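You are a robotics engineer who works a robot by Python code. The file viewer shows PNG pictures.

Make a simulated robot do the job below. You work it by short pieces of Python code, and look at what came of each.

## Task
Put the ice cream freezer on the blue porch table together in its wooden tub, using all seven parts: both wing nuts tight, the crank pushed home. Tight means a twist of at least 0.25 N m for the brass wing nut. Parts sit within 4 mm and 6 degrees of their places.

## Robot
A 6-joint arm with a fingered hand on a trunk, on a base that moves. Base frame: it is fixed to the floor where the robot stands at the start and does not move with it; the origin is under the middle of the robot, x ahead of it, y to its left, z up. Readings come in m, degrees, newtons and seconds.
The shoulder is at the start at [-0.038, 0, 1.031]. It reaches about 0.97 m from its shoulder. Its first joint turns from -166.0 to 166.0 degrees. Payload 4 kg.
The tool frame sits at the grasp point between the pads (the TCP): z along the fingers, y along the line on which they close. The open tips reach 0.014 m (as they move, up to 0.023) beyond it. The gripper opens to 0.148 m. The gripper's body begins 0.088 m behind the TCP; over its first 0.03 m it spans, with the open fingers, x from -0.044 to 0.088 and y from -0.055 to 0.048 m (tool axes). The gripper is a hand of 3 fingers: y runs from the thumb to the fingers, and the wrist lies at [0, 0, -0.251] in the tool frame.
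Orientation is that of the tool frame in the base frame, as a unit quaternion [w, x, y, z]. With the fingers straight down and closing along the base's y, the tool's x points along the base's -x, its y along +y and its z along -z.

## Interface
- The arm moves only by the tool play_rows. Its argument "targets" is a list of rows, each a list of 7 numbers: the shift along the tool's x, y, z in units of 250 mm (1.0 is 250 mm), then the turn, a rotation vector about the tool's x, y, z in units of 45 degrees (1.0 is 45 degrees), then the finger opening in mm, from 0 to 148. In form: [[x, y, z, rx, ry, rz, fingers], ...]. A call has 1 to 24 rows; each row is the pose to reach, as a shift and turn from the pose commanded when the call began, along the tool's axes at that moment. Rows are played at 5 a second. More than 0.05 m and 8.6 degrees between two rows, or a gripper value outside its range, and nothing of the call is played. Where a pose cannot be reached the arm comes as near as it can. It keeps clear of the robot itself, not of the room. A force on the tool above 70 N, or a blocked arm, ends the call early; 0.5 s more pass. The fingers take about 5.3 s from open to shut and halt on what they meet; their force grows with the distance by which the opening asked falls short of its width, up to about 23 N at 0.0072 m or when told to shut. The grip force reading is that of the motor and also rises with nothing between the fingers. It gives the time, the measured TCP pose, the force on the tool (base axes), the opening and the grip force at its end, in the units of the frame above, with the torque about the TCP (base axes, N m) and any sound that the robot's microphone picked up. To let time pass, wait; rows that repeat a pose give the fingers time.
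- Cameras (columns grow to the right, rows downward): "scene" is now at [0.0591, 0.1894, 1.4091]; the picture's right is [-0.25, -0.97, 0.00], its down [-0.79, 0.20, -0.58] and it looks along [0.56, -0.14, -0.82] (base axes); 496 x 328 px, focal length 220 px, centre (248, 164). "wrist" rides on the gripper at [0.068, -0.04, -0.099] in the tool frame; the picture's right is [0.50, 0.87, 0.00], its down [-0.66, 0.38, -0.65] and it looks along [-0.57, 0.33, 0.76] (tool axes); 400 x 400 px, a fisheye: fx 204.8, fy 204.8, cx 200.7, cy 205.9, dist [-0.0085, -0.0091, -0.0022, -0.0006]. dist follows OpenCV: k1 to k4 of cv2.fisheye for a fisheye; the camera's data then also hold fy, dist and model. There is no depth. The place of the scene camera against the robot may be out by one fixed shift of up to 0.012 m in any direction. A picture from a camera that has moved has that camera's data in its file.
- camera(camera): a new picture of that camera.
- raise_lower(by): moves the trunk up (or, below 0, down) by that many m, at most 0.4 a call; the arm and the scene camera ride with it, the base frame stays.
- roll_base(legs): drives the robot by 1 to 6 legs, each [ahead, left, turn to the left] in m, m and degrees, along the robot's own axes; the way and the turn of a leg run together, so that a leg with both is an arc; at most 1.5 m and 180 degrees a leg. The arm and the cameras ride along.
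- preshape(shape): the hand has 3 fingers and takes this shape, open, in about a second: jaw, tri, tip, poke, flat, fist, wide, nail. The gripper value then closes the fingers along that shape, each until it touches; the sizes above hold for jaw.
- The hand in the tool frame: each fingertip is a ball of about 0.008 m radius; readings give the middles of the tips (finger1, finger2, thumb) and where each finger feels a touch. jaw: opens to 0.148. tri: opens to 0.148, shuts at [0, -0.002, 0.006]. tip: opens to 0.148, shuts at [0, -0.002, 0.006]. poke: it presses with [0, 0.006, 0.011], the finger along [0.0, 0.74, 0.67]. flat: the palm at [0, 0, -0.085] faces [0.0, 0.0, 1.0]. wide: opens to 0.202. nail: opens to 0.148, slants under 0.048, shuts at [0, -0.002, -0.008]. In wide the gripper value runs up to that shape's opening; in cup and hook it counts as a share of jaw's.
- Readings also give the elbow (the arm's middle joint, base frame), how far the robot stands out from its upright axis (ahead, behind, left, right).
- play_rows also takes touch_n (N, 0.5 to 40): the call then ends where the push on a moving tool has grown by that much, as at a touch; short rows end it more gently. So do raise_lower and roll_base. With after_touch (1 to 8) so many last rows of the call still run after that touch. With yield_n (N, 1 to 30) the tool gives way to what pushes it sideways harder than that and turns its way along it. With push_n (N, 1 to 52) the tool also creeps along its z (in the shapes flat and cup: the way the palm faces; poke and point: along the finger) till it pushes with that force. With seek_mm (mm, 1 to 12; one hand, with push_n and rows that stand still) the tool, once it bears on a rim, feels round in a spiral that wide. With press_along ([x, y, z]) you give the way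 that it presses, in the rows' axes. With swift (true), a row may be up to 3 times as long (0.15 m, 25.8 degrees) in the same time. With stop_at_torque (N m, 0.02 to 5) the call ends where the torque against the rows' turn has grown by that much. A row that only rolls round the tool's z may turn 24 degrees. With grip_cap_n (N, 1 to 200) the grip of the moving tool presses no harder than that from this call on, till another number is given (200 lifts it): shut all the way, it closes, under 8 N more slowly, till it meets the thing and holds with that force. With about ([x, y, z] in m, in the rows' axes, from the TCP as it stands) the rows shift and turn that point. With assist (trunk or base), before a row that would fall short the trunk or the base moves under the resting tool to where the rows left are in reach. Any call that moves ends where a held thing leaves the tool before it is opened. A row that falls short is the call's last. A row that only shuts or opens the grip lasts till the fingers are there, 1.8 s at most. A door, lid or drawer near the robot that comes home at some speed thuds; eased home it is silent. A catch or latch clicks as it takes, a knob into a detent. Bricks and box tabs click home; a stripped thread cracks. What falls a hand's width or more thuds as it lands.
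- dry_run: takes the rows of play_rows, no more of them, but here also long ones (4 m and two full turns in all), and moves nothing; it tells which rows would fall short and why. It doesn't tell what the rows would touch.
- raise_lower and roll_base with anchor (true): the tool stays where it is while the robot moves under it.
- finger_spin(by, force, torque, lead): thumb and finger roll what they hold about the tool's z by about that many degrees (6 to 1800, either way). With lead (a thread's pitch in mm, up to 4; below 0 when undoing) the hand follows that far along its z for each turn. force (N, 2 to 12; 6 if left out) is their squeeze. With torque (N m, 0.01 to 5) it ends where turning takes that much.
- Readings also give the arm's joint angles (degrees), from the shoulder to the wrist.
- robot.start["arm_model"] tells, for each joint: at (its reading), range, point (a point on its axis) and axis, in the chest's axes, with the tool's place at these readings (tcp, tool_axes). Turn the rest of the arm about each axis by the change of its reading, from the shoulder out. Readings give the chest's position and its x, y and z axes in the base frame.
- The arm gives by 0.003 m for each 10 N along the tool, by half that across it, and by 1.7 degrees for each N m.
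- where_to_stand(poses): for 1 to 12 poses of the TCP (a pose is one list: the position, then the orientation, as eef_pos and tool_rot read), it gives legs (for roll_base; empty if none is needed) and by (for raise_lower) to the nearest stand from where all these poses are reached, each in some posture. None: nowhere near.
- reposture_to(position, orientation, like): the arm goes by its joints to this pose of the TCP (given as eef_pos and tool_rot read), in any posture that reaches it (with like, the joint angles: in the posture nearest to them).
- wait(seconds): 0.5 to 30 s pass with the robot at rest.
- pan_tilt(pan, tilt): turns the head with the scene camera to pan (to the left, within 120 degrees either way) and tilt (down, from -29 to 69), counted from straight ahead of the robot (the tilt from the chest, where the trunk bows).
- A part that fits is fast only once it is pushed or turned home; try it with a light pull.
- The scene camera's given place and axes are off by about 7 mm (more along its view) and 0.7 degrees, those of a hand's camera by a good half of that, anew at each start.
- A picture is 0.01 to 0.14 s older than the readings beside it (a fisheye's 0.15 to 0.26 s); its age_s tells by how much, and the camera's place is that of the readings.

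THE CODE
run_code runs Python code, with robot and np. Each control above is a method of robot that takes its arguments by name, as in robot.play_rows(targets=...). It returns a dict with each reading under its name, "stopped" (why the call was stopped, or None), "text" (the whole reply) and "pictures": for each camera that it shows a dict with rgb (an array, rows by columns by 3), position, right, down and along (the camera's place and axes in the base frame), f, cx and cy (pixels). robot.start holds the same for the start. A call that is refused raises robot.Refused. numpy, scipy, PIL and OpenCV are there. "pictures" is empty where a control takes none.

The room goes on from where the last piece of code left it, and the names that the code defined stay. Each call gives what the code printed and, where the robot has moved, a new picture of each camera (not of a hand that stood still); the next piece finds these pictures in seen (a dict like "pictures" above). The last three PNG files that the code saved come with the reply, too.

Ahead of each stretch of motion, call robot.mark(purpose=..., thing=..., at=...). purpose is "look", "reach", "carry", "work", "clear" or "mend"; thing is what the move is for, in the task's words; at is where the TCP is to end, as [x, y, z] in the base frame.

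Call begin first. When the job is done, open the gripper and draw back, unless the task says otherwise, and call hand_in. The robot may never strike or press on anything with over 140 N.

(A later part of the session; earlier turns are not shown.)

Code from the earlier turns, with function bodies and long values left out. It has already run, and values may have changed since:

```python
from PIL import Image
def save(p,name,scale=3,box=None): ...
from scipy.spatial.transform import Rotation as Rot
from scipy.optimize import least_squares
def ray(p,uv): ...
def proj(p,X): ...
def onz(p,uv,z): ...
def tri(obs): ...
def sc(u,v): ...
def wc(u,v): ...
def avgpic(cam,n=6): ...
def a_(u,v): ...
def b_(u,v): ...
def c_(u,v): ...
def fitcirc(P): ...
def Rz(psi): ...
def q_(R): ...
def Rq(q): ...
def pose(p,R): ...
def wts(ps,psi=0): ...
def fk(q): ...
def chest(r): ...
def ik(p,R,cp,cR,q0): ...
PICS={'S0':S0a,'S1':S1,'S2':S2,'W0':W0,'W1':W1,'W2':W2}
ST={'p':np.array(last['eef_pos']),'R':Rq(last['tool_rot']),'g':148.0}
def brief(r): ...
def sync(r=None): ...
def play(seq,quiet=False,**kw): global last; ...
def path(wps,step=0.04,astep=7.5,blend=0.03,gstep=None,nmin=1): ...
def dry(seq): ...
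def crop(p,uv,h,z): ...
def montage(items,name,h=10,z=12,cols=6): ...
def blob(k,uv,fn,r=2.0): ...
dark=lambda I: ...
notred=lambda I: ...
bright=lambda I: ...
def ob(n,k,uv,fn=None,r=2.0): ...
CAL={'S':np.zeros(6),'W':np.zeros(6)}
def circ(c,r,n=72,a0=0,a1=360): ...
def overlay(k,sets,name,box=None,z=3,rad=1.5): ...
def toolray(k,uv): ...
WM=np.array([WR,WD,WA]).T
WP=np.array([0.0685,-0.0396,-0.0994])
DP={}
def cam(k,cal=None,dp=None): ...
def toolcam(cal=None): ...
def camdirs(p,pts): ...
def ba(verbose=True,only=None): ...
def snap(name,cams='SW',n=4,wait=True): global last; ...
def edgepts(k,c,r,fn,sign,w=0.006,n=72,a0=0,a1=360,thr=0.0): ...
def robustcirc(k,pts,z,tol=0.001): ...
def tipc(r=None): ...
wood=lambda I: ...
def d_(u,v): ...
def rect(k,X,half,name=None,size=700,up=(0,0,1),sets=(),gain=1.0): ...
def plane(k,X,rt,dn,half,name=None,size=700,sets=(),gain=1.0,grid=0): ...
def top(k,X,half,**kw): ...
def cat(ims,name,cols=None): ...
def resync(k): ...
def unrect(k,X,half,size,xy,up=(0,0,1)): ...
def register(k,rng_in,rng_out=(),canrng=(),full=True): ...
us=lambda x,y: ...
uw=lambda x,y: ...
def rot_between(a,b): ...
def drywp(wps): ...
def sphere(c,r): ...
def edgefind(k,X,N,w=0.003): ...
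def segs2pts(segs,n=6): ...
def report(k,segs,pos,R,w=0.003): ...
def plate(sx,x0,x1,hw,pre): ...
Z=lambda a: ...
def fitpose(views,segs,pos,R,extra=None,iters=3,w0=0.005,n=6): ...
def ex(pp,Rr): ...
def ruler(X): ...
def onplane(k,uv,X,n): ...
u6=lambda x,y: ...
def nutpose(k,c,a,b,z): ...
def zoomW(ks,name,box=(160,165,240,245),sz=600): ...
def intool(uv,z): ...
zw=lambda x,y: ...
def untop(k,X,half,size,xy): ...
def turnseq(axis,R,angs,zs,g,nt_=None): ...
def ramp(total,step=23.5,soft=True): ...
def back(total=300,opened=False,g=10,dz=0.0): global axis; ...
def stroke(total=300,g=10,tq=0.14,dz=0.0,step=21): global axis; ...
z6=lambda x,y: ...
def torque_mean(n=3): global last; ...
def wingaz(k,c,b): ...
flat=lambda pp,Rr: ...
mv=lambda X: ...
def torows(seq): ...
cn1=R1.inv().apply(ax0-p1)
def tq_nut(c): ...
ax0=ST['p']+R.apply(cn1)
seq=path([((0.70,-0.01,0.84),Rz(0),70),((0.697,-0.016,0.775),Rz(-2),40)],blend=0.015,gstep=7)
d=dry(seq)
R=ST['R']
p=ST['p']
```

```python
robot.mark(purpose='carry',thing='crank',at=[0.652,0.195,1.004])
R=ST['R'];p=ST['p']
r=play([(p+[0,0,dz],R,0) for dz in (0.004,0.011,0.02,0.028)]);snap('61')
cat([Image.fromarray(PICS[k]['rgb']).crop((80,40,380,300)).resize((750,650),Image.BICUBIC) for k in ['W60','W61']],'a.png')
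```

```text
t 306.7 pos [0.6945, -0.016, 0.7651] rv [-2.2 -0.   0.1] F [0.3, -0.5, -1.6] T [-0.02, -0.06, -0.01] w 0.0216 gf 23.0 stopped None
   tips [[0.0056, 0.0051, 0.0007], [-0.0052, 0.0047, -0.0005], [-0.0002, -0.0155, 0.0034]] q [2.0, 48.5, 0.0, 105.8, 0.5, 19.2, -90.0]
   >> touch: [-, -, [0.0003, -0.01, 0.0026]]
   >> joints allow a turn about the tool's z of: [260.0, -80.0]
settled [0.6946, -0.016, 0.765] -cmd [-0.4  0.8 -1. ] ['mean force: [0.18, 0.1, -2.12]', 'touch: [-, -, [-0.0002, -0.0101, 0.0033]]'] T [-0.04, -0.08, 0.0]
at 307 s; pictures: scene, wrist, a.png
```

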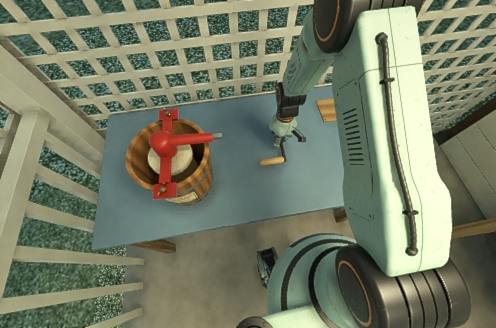

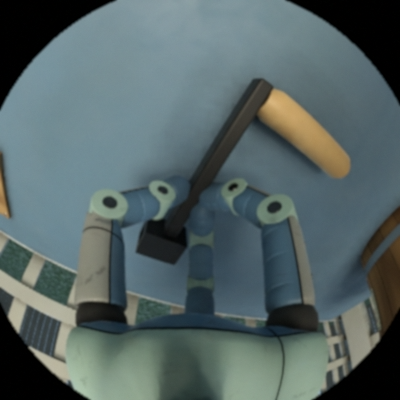

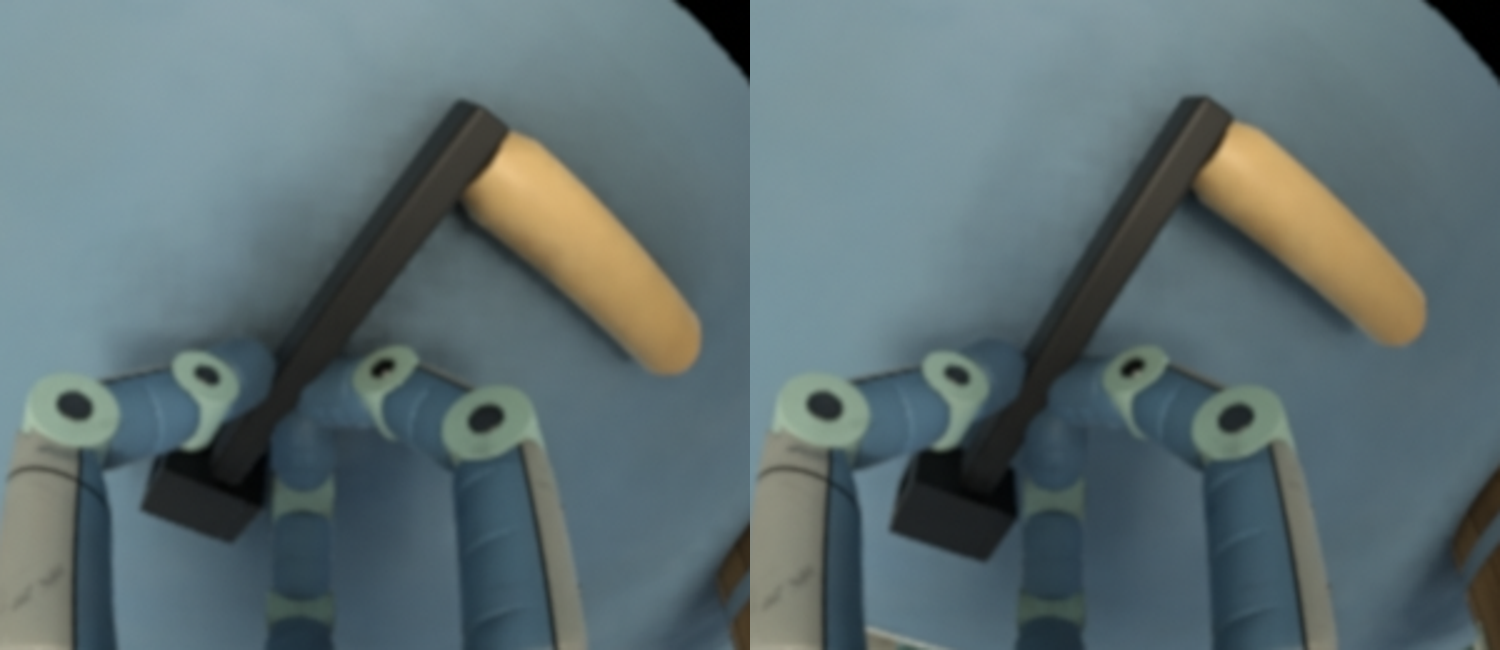

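```python
last=robot.wait(seconds=1.0);snap('62',wait=False)
hx=0.012;y0,y1=-0.0175,0.0155;az_=0.009
CR={'hFar':((-hx,y0,-hx),(-hx,y1,-hx),(-1,0,0)),'hSock':((-hx,y0,-hx),(hx,y0,-hx),(0,-1,0)),'hBack':((-hx,y1,-hx),(hx,y1,-hx),(0,1,0)),
    'hSockV':((-hx,y0,-hx),(-hx,y0,hx*0.6),(0,-1,0)),
    'aTopBack':((0.07,0.004,-az_),(0.104,0.004,-az_),(0,1,0)),'aBotSock':((0.07,-0.004,az_),(0.13,-0.004,az_),(0,-1,0)),'aEnd':((0.133,-0.004,-az_),(0.133,0.004,-az_),(1,0,0)),
    'aHand':((0.113,0.004,-az_),(0.128,0.004,-az_),(0,1,0))}
def handle_segs(k,pos,R,r=0.012,X=0.12):
    c=R.inv().apply(cam(k)['position']-pos);d=np.array([c[0]-X,c[2]]);L=np.linalg.norm(d);a=np.arctan2(d[1],d[0]);b=np.arccos(r/L);o={}
    for s_,nm in ((1,'h1'),(-1,'h2')):
        n=np.array([np.cos(a+s_*b),0,np.sin(a+s_*b)]);o[k+nm]=(np.array([X,0.02,0])+r*n,np.array([X,0.08,0])+r*n,n)
    return o
def wire(pos,R):
    P=[]
    def box(lo,hi):
        for ax_ in range(3):
            o=[i for i in range(3) if i!=ax_]
            for a in (lo[o[0]],hi[o[0]]):
                for b in (lo[o[1]],hi[o[1]]):
                    for t in np.arange(lo[ax_],hi[ax_]+1e-6,0.003):
                        q=np.zeros(3);q[ax_]=t;q[o[0]]=a;q[o[1]]=b;P.append(q)
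    box((-hx,y0,-hx),(hx,y1,hx));box((hx,-0.004,-az_),(0.133,0.004,az_))
    for y in (0.02,0.085):
        for a in np.radians(np.arange(0,360,15)): P.append((0.12+0.012*np.cos(a),y,0.012*np.sin(a)))
    return pos+R.apply(np.array(P))
c0=np.array([0.7425,-0.0215,0.7335]);Rc=Rz(-2)
for k in ['W59','W5','W6','W60']: report(k,{**CR,**handle_segs(k,c0,Rc)},c0,Rc,0.003)
cat([overlay(k,[wire(c0,Rc)],None,(120,55,380,275),3,rad=1) for k in ['W59','W60']],'a.png')
d=np.abs(PICS['W62']['rgb'].astype(int)-PICS['W61']['rgb']).mean(2);save(np.clip(d*8,0,255).astype(np.uint8),'b.png',2)
```

```text
W59 hFar: -0.5±0.1 | hSock: 0.6±0.2 | hBack: -0.3±0.1 | hSockV: -0.7±0.9 | aTopBack: 0.7±0.1 | aBotSock: -0.3±0.1 | aEnd: 1.7±0.1 | aHand: 1.0±0.5 | W59h1: 2.1±0.1 | W59h2: -1.1±0.2
W5 hFar: 1.4±0.2 | hSock: 0.8±0.6 | hBack: 0.0±0.2 | hSockV: 1.2±0.3 | aTopBack: 0.6±0.1 | aBotSock: -1.2±0.1 | aEnd: -0.9±0.2 | aHand: 0.9±0.2 | W5h1: 1.5±1.6 | W5h2: -2.0±0.0
W6 hFar: 0.7±0.1 | hSock: 0.8±0.5 | hBack: -0.1±0.1 | hSockV: 0.8±0.2 | aTopBack: 0.7±0.1 | aBotSock: -1.2±0.1 | aEnd: -0.4±0.2 | aHand: 1.0±0.2 | W6h1: 2.0±0.1 | W6h2: -2.2±0.1
W60 hFar: 0.5±0.3 | hSock: 2.7±0.1 | hBack: -2.6±1.5 | hSockV: 2.4±0.7 | aTopBack: -1.6±0.2 | aBotSock: 1.2±0.3 | aEnd: 0.6±0.2 | aHand: -0.2±0.5 | W60h1: 2.6±0.0 | W60h2: -2.3±1.2
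at 308 s; pictures: scene, wrist, a.png, b.png
```

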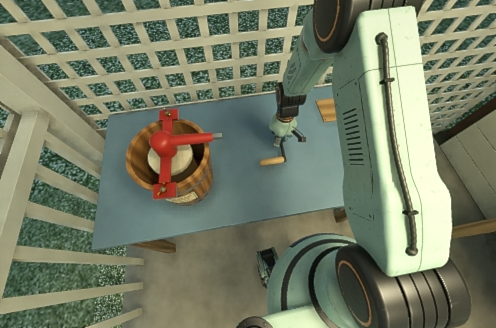

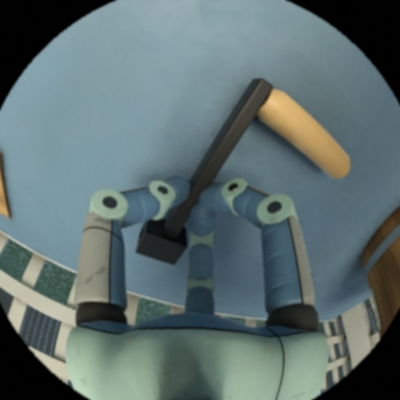

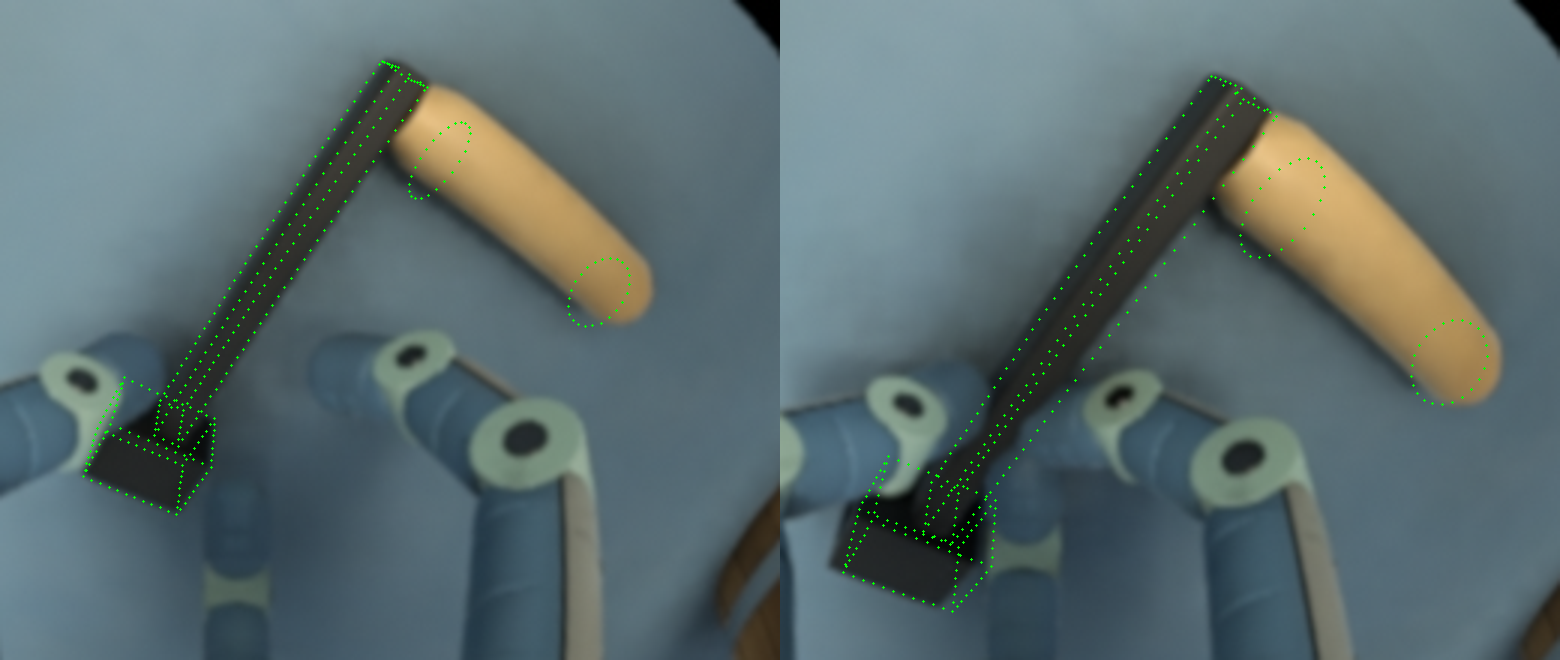

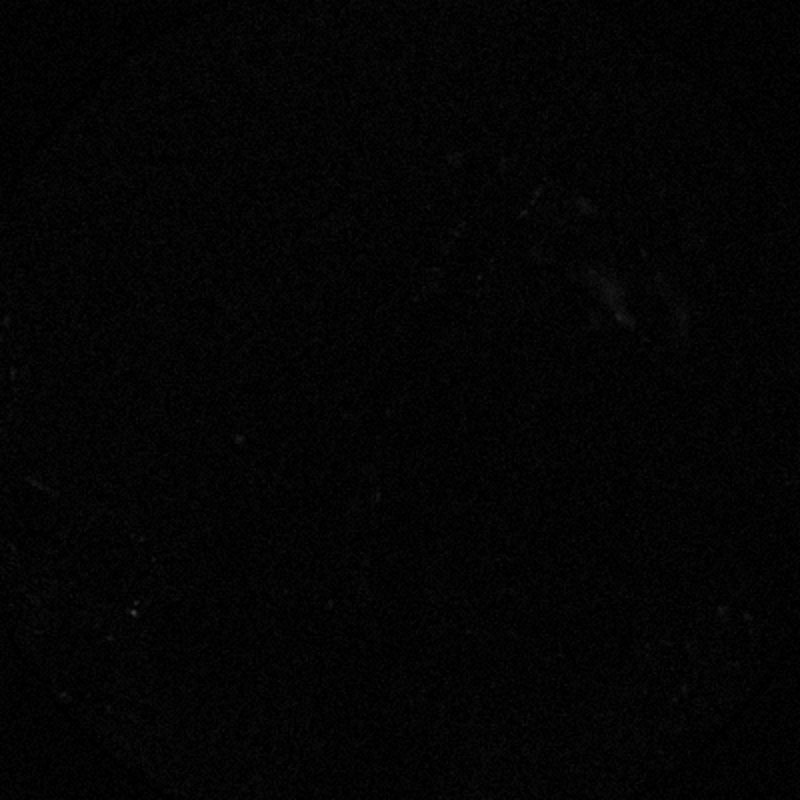

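```python
print(CAL,DP.keys())
save(PICS['W62'],'w62.png',3);save(PICS['S62'],'s62.png',3);save(PICS['W60'],'w60.png',3)
```

```text
{'S': array([-0.0023,  0.0058,  0.0112, -0.0042,  0.0008,  0.0001]), 'W': array([ 0.0015, -0.0012, -0.0107,  0.006 , -0.0033, -0.0029])} dict_keys(['S0', 'S1', 'S2', 'S3', 'W0', 'W1', 'W2', 'W3', 'W4', 'W7', 'W8', 'S9', 'W9', 'W10', 'W12', 'W13', 'W15', 'W16', 'S16', 'W18', 'W20', 'W21', 'W22', 'S22', 'W23', 'W25', 'W11', 'W26', 'S26', 'W19', 'W34'])
at 308 s; pictures: w62.png, s62.png, w60.png
```

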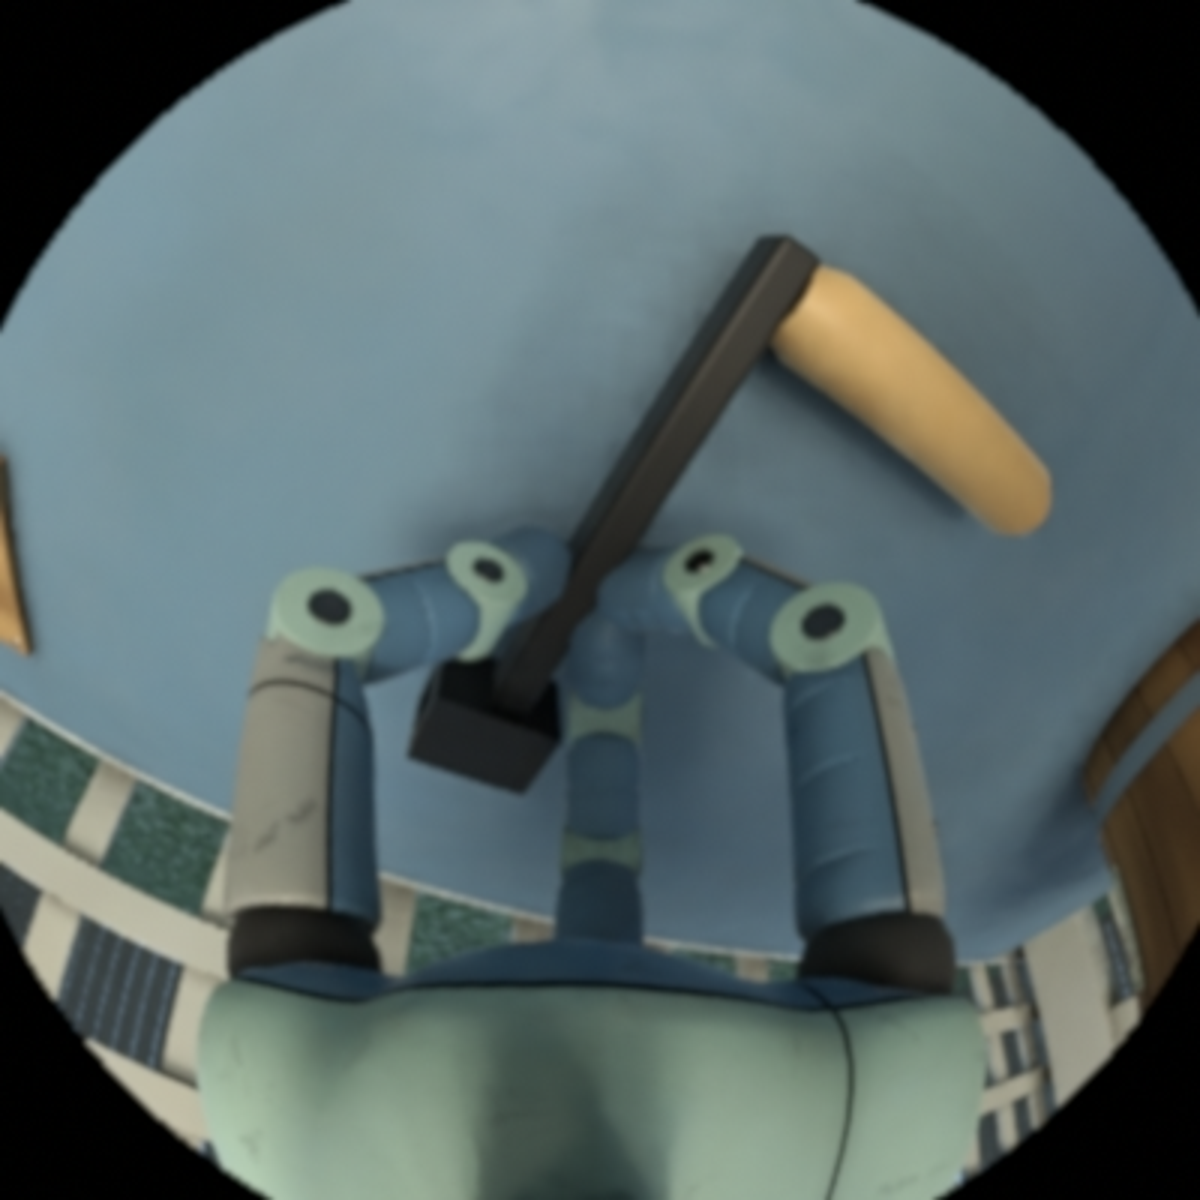

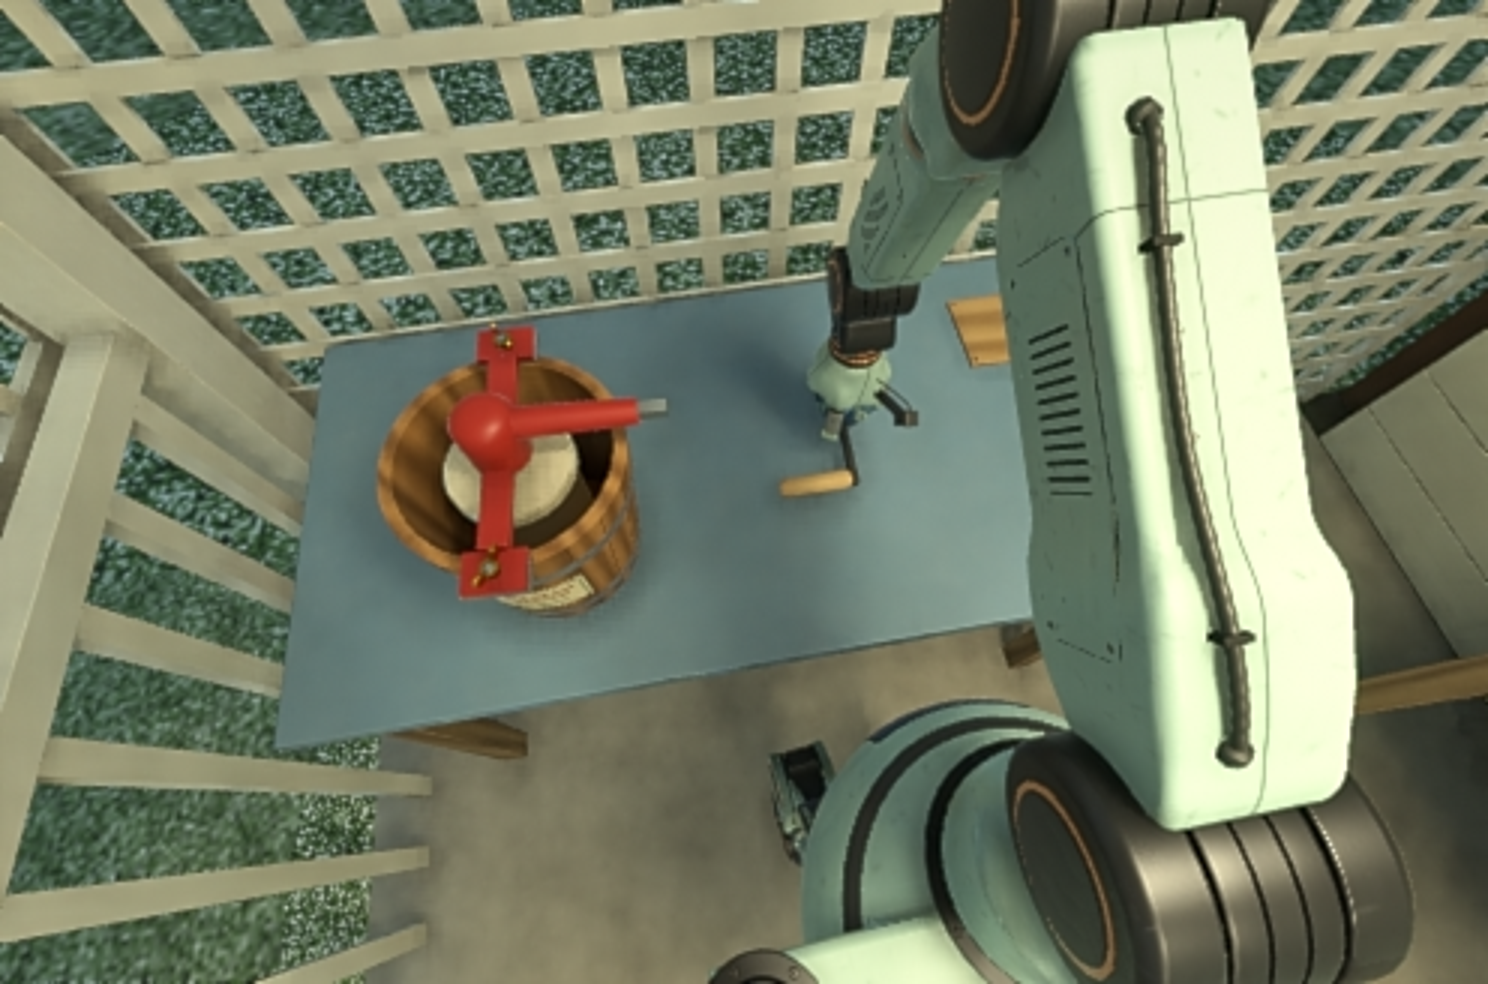

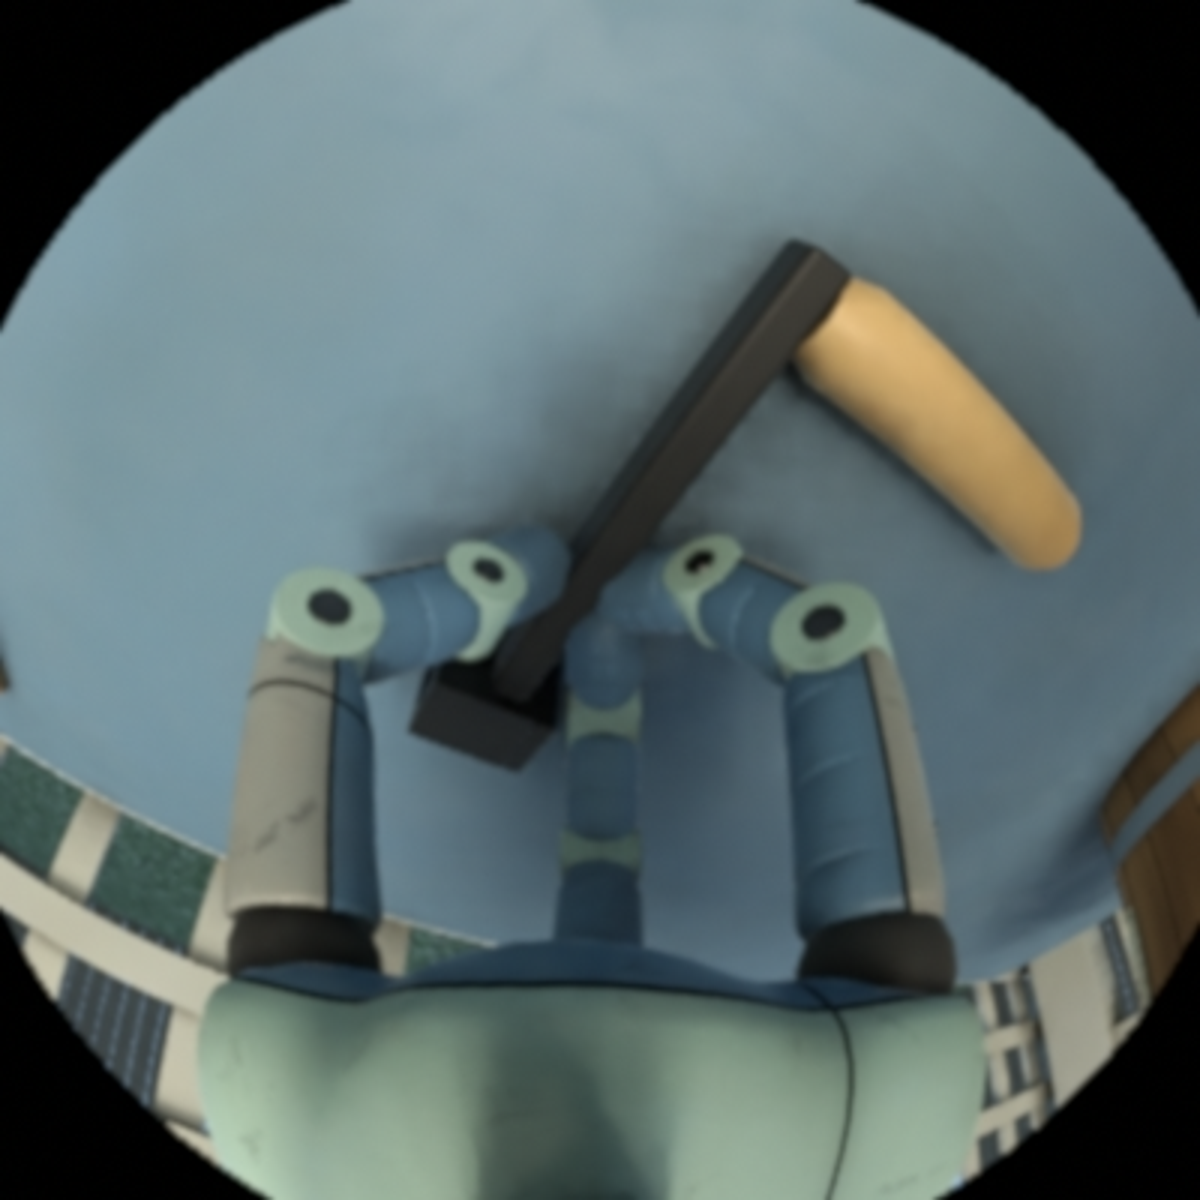

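```python
def inhand(k,pos,R):
    p=PICS[k];M=np.array([p['right'],p['down'],p['along']]).T
    Rt=Rot.from_matrix(M@WM.T)
    t=0.3*(np.array(p['position'])-M@WM.T@WP)+0.7*p['tcp']
    return Rt.inv().apply(pos-t),Rt.inv()*R
pos60=np.array([0.7425,-0.0235,0.7335]);R60=Rz(-2)
for it in range(2):
    sg=dict(CR);sg.update(handle_segs('W60',pos60,R60,0.012,0.1215))
    ex=lambda p,R:np.r_[(p[2]-0.7335)/0.0003,R.apply([0,0,1])[:2]/0.003]
    pos60,R60=fitpose({'W60':list(sg)},sg,pos60,R60,ex,w0=0.003)
report('W60',sg,pos60,R60)
a,b=inhand('W60',pos60,R60);print(a,b.as_rotvec(degrees=True))
overlay('W60',[wire(pos60,R60)],'o60.png',box=(120,60,380,280),z=5)
```

```text
pos [ 0.7397 -0.0261  0.7353] ypr [-176.52   -0.39 -179.75] sd [0.2 0.1 0.3 5.7 7.8 3. ] {'W60hFar': -0.4, 'W60hSock': 1.7, 'W60hBack': 0.5, 'W60hSockV': -0.2, 'W60aTopBack': 0.0, 'W60aBotSock': -0.3, 'W60aEnd': -3.8, 'W60aHand': -0.3, 'W60W60h1': 0.5, 'W60W60h2': 0.9} [ 6.1 -2.3  1.4]
pos [ 0.7397 -0.0261  0.7353] ypr [-176.53   -0.41 -179.75] sd [0.3 0.1 0.3 5.8 8.1 3.1] {'W60hFar': -0.4, 'W60hSock': 1.8, 'W60hBack': 0.5, 'W60hSockV': -0.2, 'W60aTopBack': 0.0, 'W60aBotSock': -0.3, 'W60aEnd': -3.8, 'W60aHand': -0.3, 'W60W60h1': 0.5, 'W60W60h2': 1.0} [ 6.1 -2.4  1.5]
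W60 hFar: 0.7±0.1 | hSock: 1.4±0.9 | hBack: -0.4±0.1 | hSockV: -0.2±0.2 | aTopBack: -0.0±0.1 | aBotSock: -0.2±0.2 | aEnd: -2.1±0.1 | aHand: 0.2±0.2 | W60h1: 0.3±0.2 | W60h2: -0.7±0.1
[-0.0442 -0.0078  0.0027] [-0.2906  0.6938  1.3366]
at 308 s; pictures: o60.png
```

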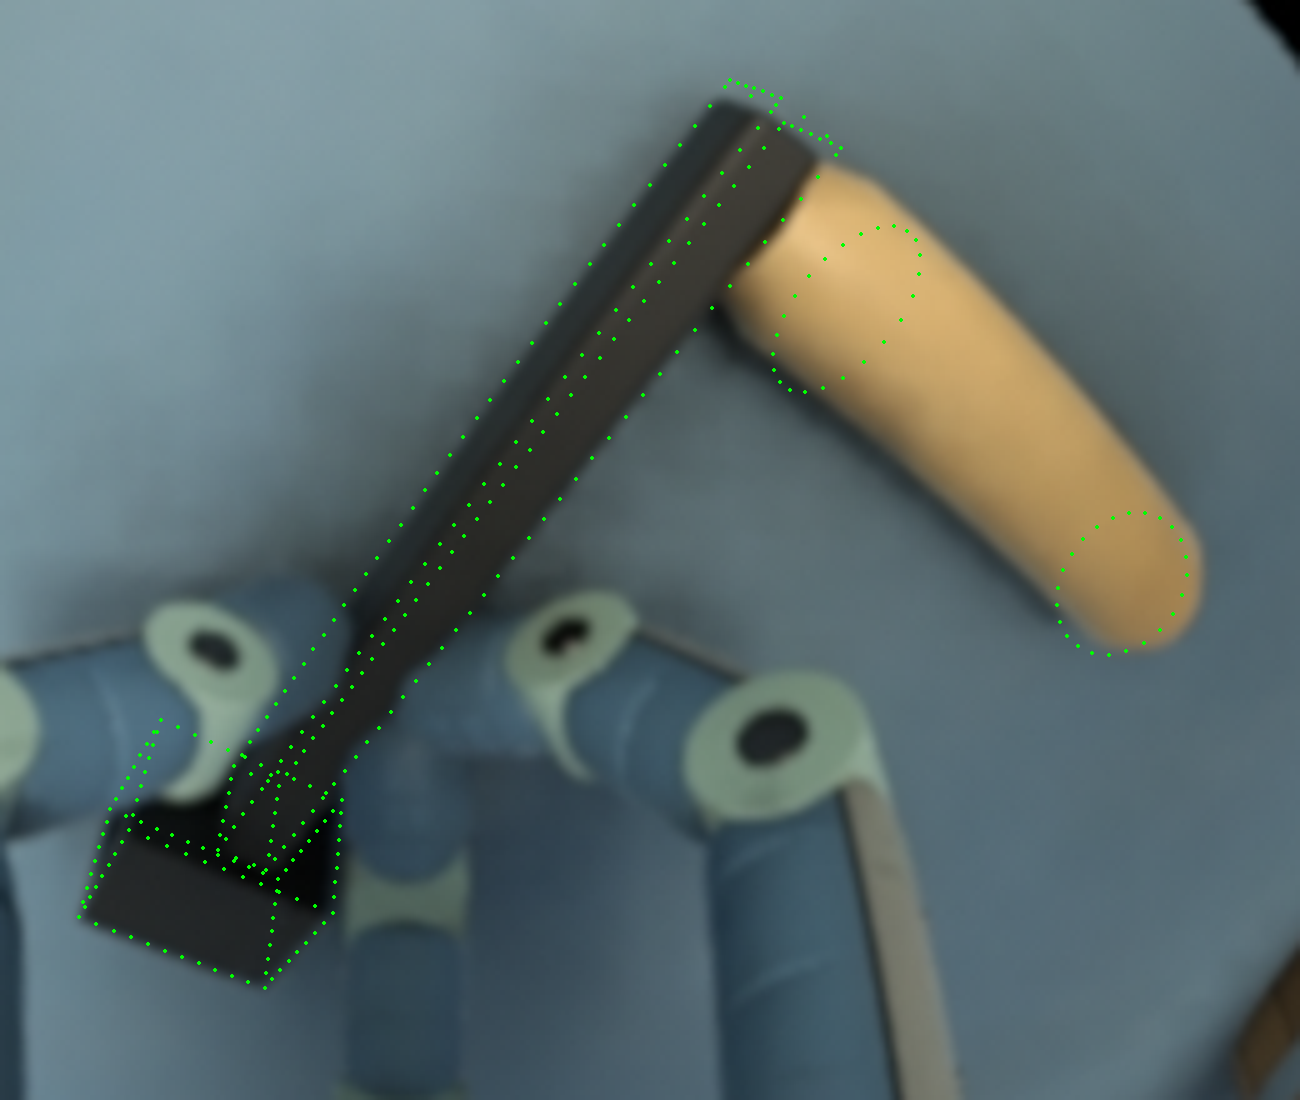

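```python
print([k for k in PICS if int(''.join(c for c in k[1:] if c.isdigit()) or 0)>=55],[ (k,PICS[k]['tcp']) for k in ('W58','W59','W60','W61','W62')])
for k in ('W59','W60','W61','W62'): print(k,PICS[k]['tips'].round(4).tolist())
cat([Image.fromarray(np.clip(255*(PICS[k]['rgb']/255.)**0.55,0,255).astype(np.uint8)).crop(b).resize((700,700),Image.BICUBIC) for k,b in (('W60',(125,200,195,270)),('W62',(125,200,195,270)))],'hub.png')
save(PICS['W59'],'w59.png',3)
```

```text
['S41_0', 'W41_0', 'S41_1', 'W41_1', 'S53_0', 'W53_0', 'S53_1', 'W53_1', 'S53_2', 'W53_2', 'S55', 'W55', 'S56', 'W56', 'W57', 'S58', 'W58', 'S59', 'W59', 'S60', 'W60', 'S61', 'W61', 'S62', 'W62'] [('W58', array([0.7492, 0.3434, 1.0005])), ('W59', array([ 0.6938, -0.0152,  0.7763])), ('W60', array([ 0.6955, -0.0164,  0.7381])), ('W61', array([ 0.6946, -0.016 ,  0.765 ])), ('W62', array([ 0.6946, -0.016 ,  0.765 ]))]
W59 [[0.0233, 0.0144, 0.0062], [-0.0235, 0.0144, 0.0063], [0.0005, -0.0273, 0.0064]]
W60 [[0.0056, 0.0051, 0.0007], [-0.0056, 0.0049, 0.0013], [-0.0002, -0.0155, 0.0034]]
W61 [[0.0056, 0.0051, 0.0007], [-0.0052, 0.0047, -0.0005], [-0.0002, -0.0155, 0.0034]]
W62 [[0.0056, 0.0051, 0.0007], [-0.0052, 0.0047, -0.0005], [-0.0002, -0.0155, 0.0034]]
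at 308 s; pictures: hub.png, w59.png
```

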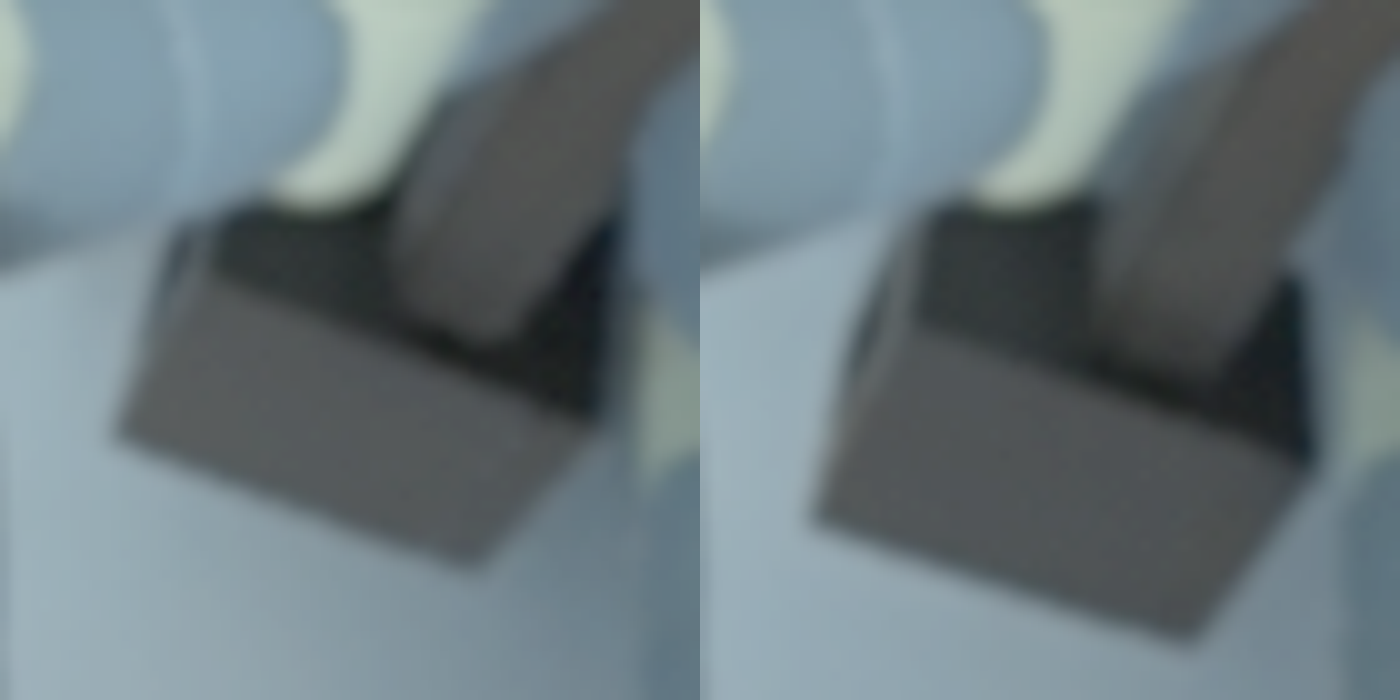

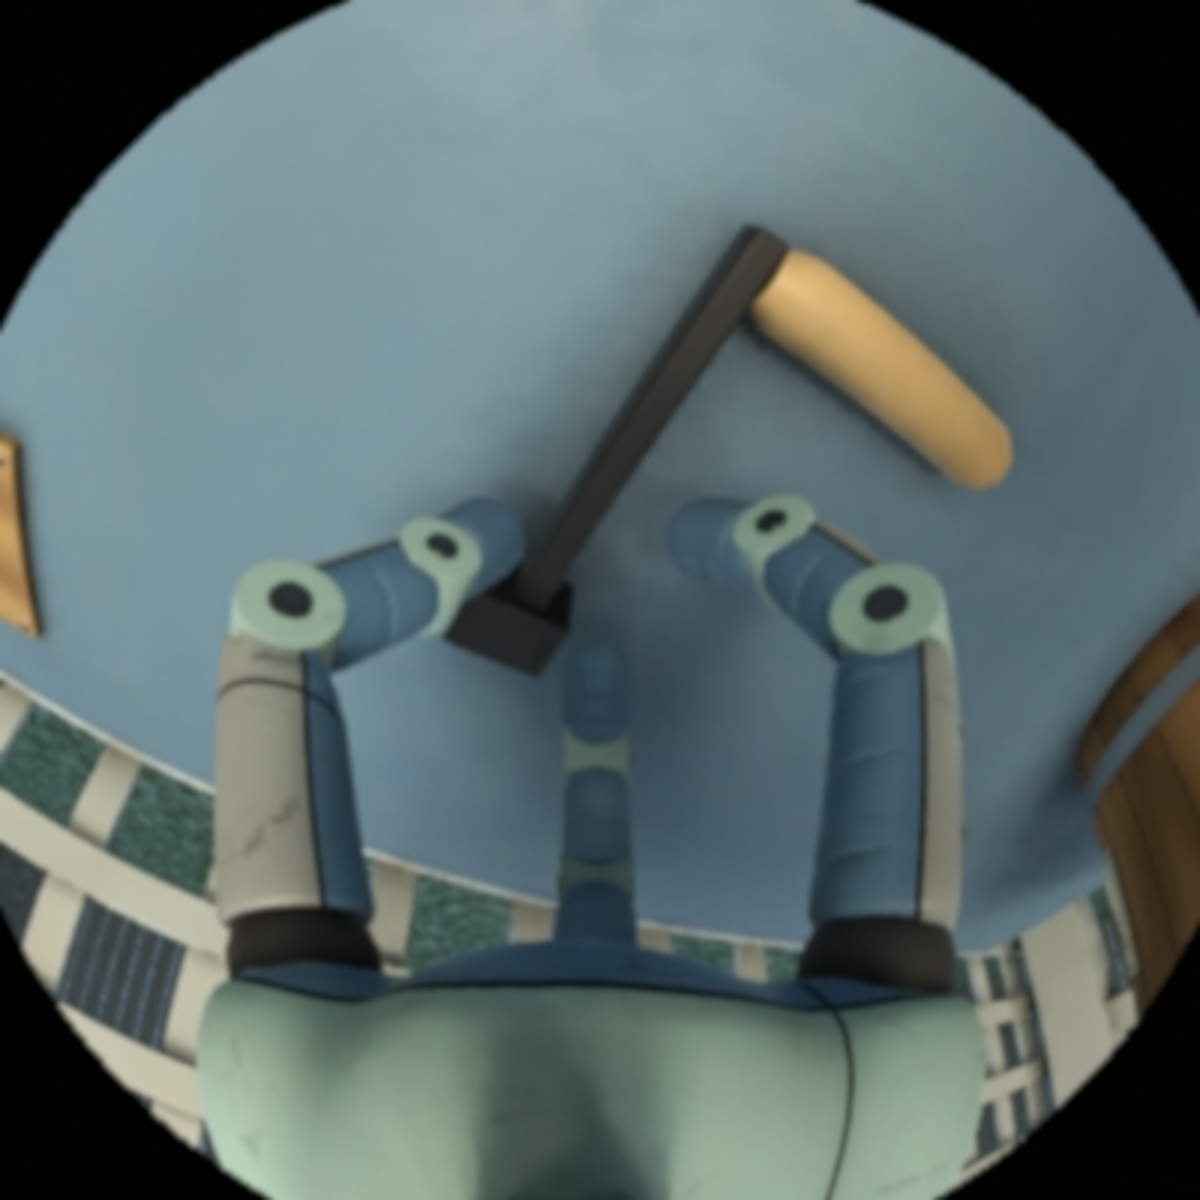

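```python
def crmodel(m):
    hx_,hz_,ya,yb,ay,az,Xe,Xh,rh=m
    return {'hFar':((-hx_,ya,-hz_),(-hx_,yb,-hz_),(-1,0,0)),
     'hNear':((hx_,ya,-hz_),(hx_,yb,-hz_),(1,0,0)),
     'hBack':((-hx_,yb,-hz_),(hx_,yb,-hz_),(0,1,0)),
     'hBackV':((hx_,yb,-hz_),(hx_,yb,hz_*0.6),(0,1,0)),
     'hSockV':((-hx_,ya,-hz_),(-hx_,ya,-hz_*0.1),(0,-1,0)),
     'hSockV2':((hx_,ya,-hz_),(hx_,ya,-0.1*hz_),(0,-1,0)),
     'aTopBack':((0.072,ay,-az),(0.104,ay,-az),(0,1,0)),
     'aBotSock':((0.072,-ay,az),(0.125,-ay,az),(0,-1,0)),
     'aEnd':((Xe,-ay,-az),(Xe,ay,-az),(1,0,0)),
     'aHand':((0.113,ay,-az),(0.127,ay,-az),(0,1,0))}
def crsegs(k,m,pos,R):
    s=crmodel(m);h=handle_segs(k,pos,R,m[8],m[7]);s['h1']=h[k+'h1'];s['h2']=h[k+'h2'];return s
m0=np.array([0.012,0.012,-0.0175,0.0155,0.004,0.009,0.1335,0.122,0.012])
corn={'W59':{'A':(147.7,212.0),'B':(179.3,225.0),'C':(190.7,208.7),'E':(190.7,194.7)},
      'W60':{'A':(136.4,243.8),'B':(172.9,257.5),'C':(185.3,242.8),'D':(146.0,226.8)},
      'W62':{'A':(136.0,252.2),'B':(174.7,264.7),'C':(187.2,246.5),'D':(146.8,232.2),'E':(185.6,227.2)}}
def cpt(m,n): return np.array({'A':(-m[0],m[2],-m[1]),'B':(-m[0],m[3],-m[1]),'C':(m[0],m[3],-m[1]),'D':(m[0],m[2],-m[1]),'E':(m[0],m[3],m[1])}[n])
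P0={'W59':(np.array([0.7425,-0.0215,0.7335]),Rz(-2)),'W60':(np.array([0.7425,-0.0235,0.7335]),Rz(-2))}
Rg=Rz(-2)*Rot.from_rotvec(np.radians([3,-7,0]));P0['W62']=(np.array([0.6946,-0.0218,0.7605])-Rg.apply([0.047,0,0]),Rg)
use={'W59':['hFar','hBack','hBackV','aTopBack','aBotSock','aEnd','aHand','h1','h2'],
     'W60':['hFar','hNear','hBack','hBackV','hSockV','aTopBack','aBotSock','aEnd','aHand','h1','h2'],
     'W62':['hFar','hNear','hBack','hBackV','hSockV','aTopBack','aBotSock','aEnd','aHand','h1','h2']}
ks=list(P0)
def unp(x):
    m=m0+x[:9];P={k:(P0[k][0]+x[9+6*i:12+6*i],Rot.from_rotvec(x[12+6*i:15+6*i])*P0[k][1]) for i,k in enumerate(ks)};return m,P
x=np.zeros(27);CM_={k:cam(k) for k in ks}
for it in range(4):
    m,P=unp(x);D=[]
    for k in ks:
        pos,R=P[k];s=crsegs(k,m,pos,R)
        for nm in use[k]:
            for j,(X,N) in enumerate(segs2pts([s[nm]],5)):
                Xw=pos+R.apply(X);Nw=R.apply(N);t,g,_=edgefind(k,Xw,Nw,0.004 if it==0 else 0.0022)
                if g<2: continue
                e=np.array(s[nm][1])-np.array(s[nm][0]);uv=proj(CM_[k],Xw+t*Nw);tv=proj(CM_[k],Xw+t*Nw+0.001*R.apply(e/np.linalg.norm(e)))-uv
                D.append((k,nm,j,uv,np.array([-tv[1],tv[0]])/np.linalg.norm(tv)))
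    def f(x):
        m,P=unp(x);S_={k:{nm:segs2pts([v],5) for nm,v in crsegs(k,m,*P[k]).items()} for k in ks}
        r=[(proj(CM_[k],P[k][0]+P[k][1].apply(S_[k][nm][j][0]))-uv)@nv/0.4 for k,nm,j,uv,nv in D]
        for k in ks:
            for n,uv in corn[k].items(): r+=list((proj(CM_[k],P[k][0]+P[k][1].apply(cpt(m,n)))-uv)/0.6)
        r+=list(x[:9]/0.003)+[(m[0]-m[1])/0.0005]
        for k in ks[:2]:
            r+=[(P[k][0][2]-0.7335)/0.001]+list(P[k][1].apply([0,0,1])[:2]/0.006)
        gp=[]
        for k in ks[1:]:
            a,b=inhand(k,*P[k]);gp.append(a+b.apply([0.047,0,0]))
        r+=list((gp[0]-gp[1])/np.array([0.0005,0.0002,0.0007]))
        return np.array(r)
    o=least_squares(f,x,loss='soft_l1',x_scale=0.01);x=o.x
m,P=unp(x);sd=np.sqrt(np.diag(np.linalg.inv(o.jac.T@o.jac)))
print((m*1000).round(1),(sd*1000).round(1))
lab={}
for d_,e in zip(D,o.fun): lab.setdefault(d_[0]+d_[1],[]).append(e*0.4)
print({k:round(float(np.median(v)),1) for k,v in lab.items()},o.fun[len(D):].round(1))
for k in ks:
    a,b=inhand(k,*P[k]);print(k,P[k][0],P[k][1].as_euler('zyx',degrees=True).round(2),'inhand',a,b.as_rotvec(degrees=True).round(2),a+b.apply([0.047,0,0]))
mC=m;PC=P
```

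```text
[ 11.8  11.7 -18.   14.9   4.8   6.7 134.6 125.2  12.1] [0.1 0.3 0.3 0.3 0.3 1.1 0.8 0.7 0.1 0.7 0.3 0.8 5.8 5.5 2.9 0.7 0.3 0.6 5.2 5.1 2.7 0.7 0.3 0.6 8.8 7.4 3.2]
{'W59hFar': -0.1, 'W59hBack': -0.1, 'W59hBackV': 0.3, 'W59aTopBack': 0.0, 'W59aBotSock': -0.1, 'W59aEnd': 0.1, 'W59aHand': -0.2, 'W59h1': 0.0, 'W59h2': -0.0, 'W60hFar': -0.1, 'W60hNear': -0.1, 'W60hBack': 0.1, 'W60hBackV': -1.3, 'W60hSockV': 0.0, 'W60aTopBack': 0.2, 'W60aBotSock': 0.1, 'W60aEnd': 0.1, 'W60aHand': -0.2, 'W60h1': 0.1, 'W60h2': -0.0, 'W62hFar': -0.1, 'W62hNear': 0.0, 'W62hBack': -0.1, 'W62hBackV': 0.2, 'W62hSockV': -0.0, 'W62aTopBack': 0.2, 'W62aBotSock': -0.0, 'W62aEnd': 0.0, 'W62aHand': -0.7, 'W62h1': 0.0, 'W62h2': 0.1} [-0.4  2.1 -1.   1.6 -1.1  3.   0.8  0.  -0.3  0.4 -0.6  0.3  0.3  0.7 -0.4  1.  -0.2  0.4 -1.   0.5  0.2  0.9 -1.3  0.1  1.2 -0.2 -0.1 -0.1 -0.2
 -0.2  0.3 -0.8  0.4  1.1  0.   0.2  0.1 -0.1 -0.2  0.2 -0.5  0.2  0.7  0.5 -0. ]
W59 [ 0.7423 -0.0214  0.7336] [-177.72   -0.03  179.92] inhand [-0.0476 -0.0043  0.0428] [-0.07  0.28  0.17] [-0.0006 -0.0042  0.0426]
W60 [ 0.7432 -0.0249  0.7337] [-176.74   -0.17 -179.93] inhand [-0.0476 -0.0065  0.0044] [-0.13  0.45  1.12] [-0.0006 -0.0056  0.004 ]
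W62 [ 0.7423 -0.0241  0.768 ] [-177.65    8.27  178.27] inhand [-0.0474 -0.0057 -0.0026] [ 1.25 -8.14  0.17] [-0.0009 -0.0057  0.004 ]
at 308 s; pictures: none, as the robot has not moved
```

```python
aH,bH=inhand('W62',*PC['W62'])
fp=np.array([0.6193,0.3563,0.9597]);fR=Rot.from_euler('z',-5.11,degrees=True)
def shaftwire(fp,fR,zs=0.041,s=0.006,L0=0.14,L1=0.164):
    P=[]
    for a in (-s,s):
        for b in (-s,s):
            for t in np.arange(L0,L1+1e-6,0.002): P.append((a,-t,zs+b))
        for t in np.arange(-s,s+1e-6,0.002): P+= [(a,-L1,zs+t),(t,-L1,zs+a)]
    return fp+fR.apply(P)
tip=fp+fR.apply([0,-0.164,0.041]);print(tip)
ims=[]
for k in PICS:
    n=k[1:].split('_')[0]
    if n.isdigit() and int(n)>=46:
        uv=proj(cam(k),tip);print(k,uv.round(0),cam(k)['position'].round(3),end='; ')
for k in ['S46','S59','S62','W46','W47','W55','W56','W58']:
    if k in PICS: ims.append(rect(k,tip+[0,0.01,0],0.04,size=400,sets=[shaftwire(fp,fR)]))
cat(ims,'sh.png',4)
```

```text
[0.6047 0.193  1.0007]
S46 [224. 135.] [0.274 0.196 1.497]; W46 [ 47. 674.] [ 0.755 -0.299  0.865]; S47 [224. 135.] [0.273 0.196 1.497]; W47 [-11. 826.] [ 0.757 -0.3    0.834]; W48 [-12. 823.] [ 0.757 -0.301  0.834]; W49 [ 63. 643.] [ 0.757 -0.301  0.87 ]; S50 [224. 135.] [0.274 0.196 1.497]; W50 [410. 198.] [0.798 0.281 1.095]; S51 [224. 135.] [0.274 0.196 1.497]; W51 [423. 213.] [0.797 0.283 1.071]; S52 [224. 135.] [0.274 0.195 1.497]; W52 [337. 299.] [0.825 0.335 1.071]; S53_0 [224. 135.] [0.274 0.196 1.497]; W53_0 [333. 302.] [0.825 0.34  1.071]; S53_1 [224. 135.] [0.274 0.196 1.497]; W53_1 [332. 302.] [0.827 0.339 1.07 ]; S53_2 [224. 135.] [0.274 0.195 1.497]; W53_2 [330. 301.] [0.827 0.339 1.071]; S54 [224. 135.] [0.273 0.196 1.497]; W54 [322. 306.] [0.824 0.347 1.072]; S55 [224. 135.] [0.273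 0.196 1.497]; W55 [445. 158.] [0.785 0.267 1.07 ]; S56 [224. 135.] [0.274 0.195 1.497]; W56 [426.  46.] [0.744 0.254 1.07 ]; W57 [418.  33.] [0.739 0.254 1.07 ]; S58 [224. 135.] [0.274 0.196 1.497]; W58 [415.  77.] [0.762 0.257 1.107]; S59 [224. 135.] [0.274 0.196 1.497]; W59 [430. 368.] [ 0.617 -0.054  0.883]; S60 [224. 135.] [0.274 0.196 1.497]; W60 [416. 381.] [ 0.618 -0.056  0.844]; S61 [224. 135.] [0.274 0.196 1.497]; W61 [427. 372.] [ 0.617 -0.056  0.872]; S62 [224. 135.] [0.274 0.196 1.497]; W62 [427. 372.] [ 0.617 -0.056  0.872];
at 308 s; pictures: sh.png
```

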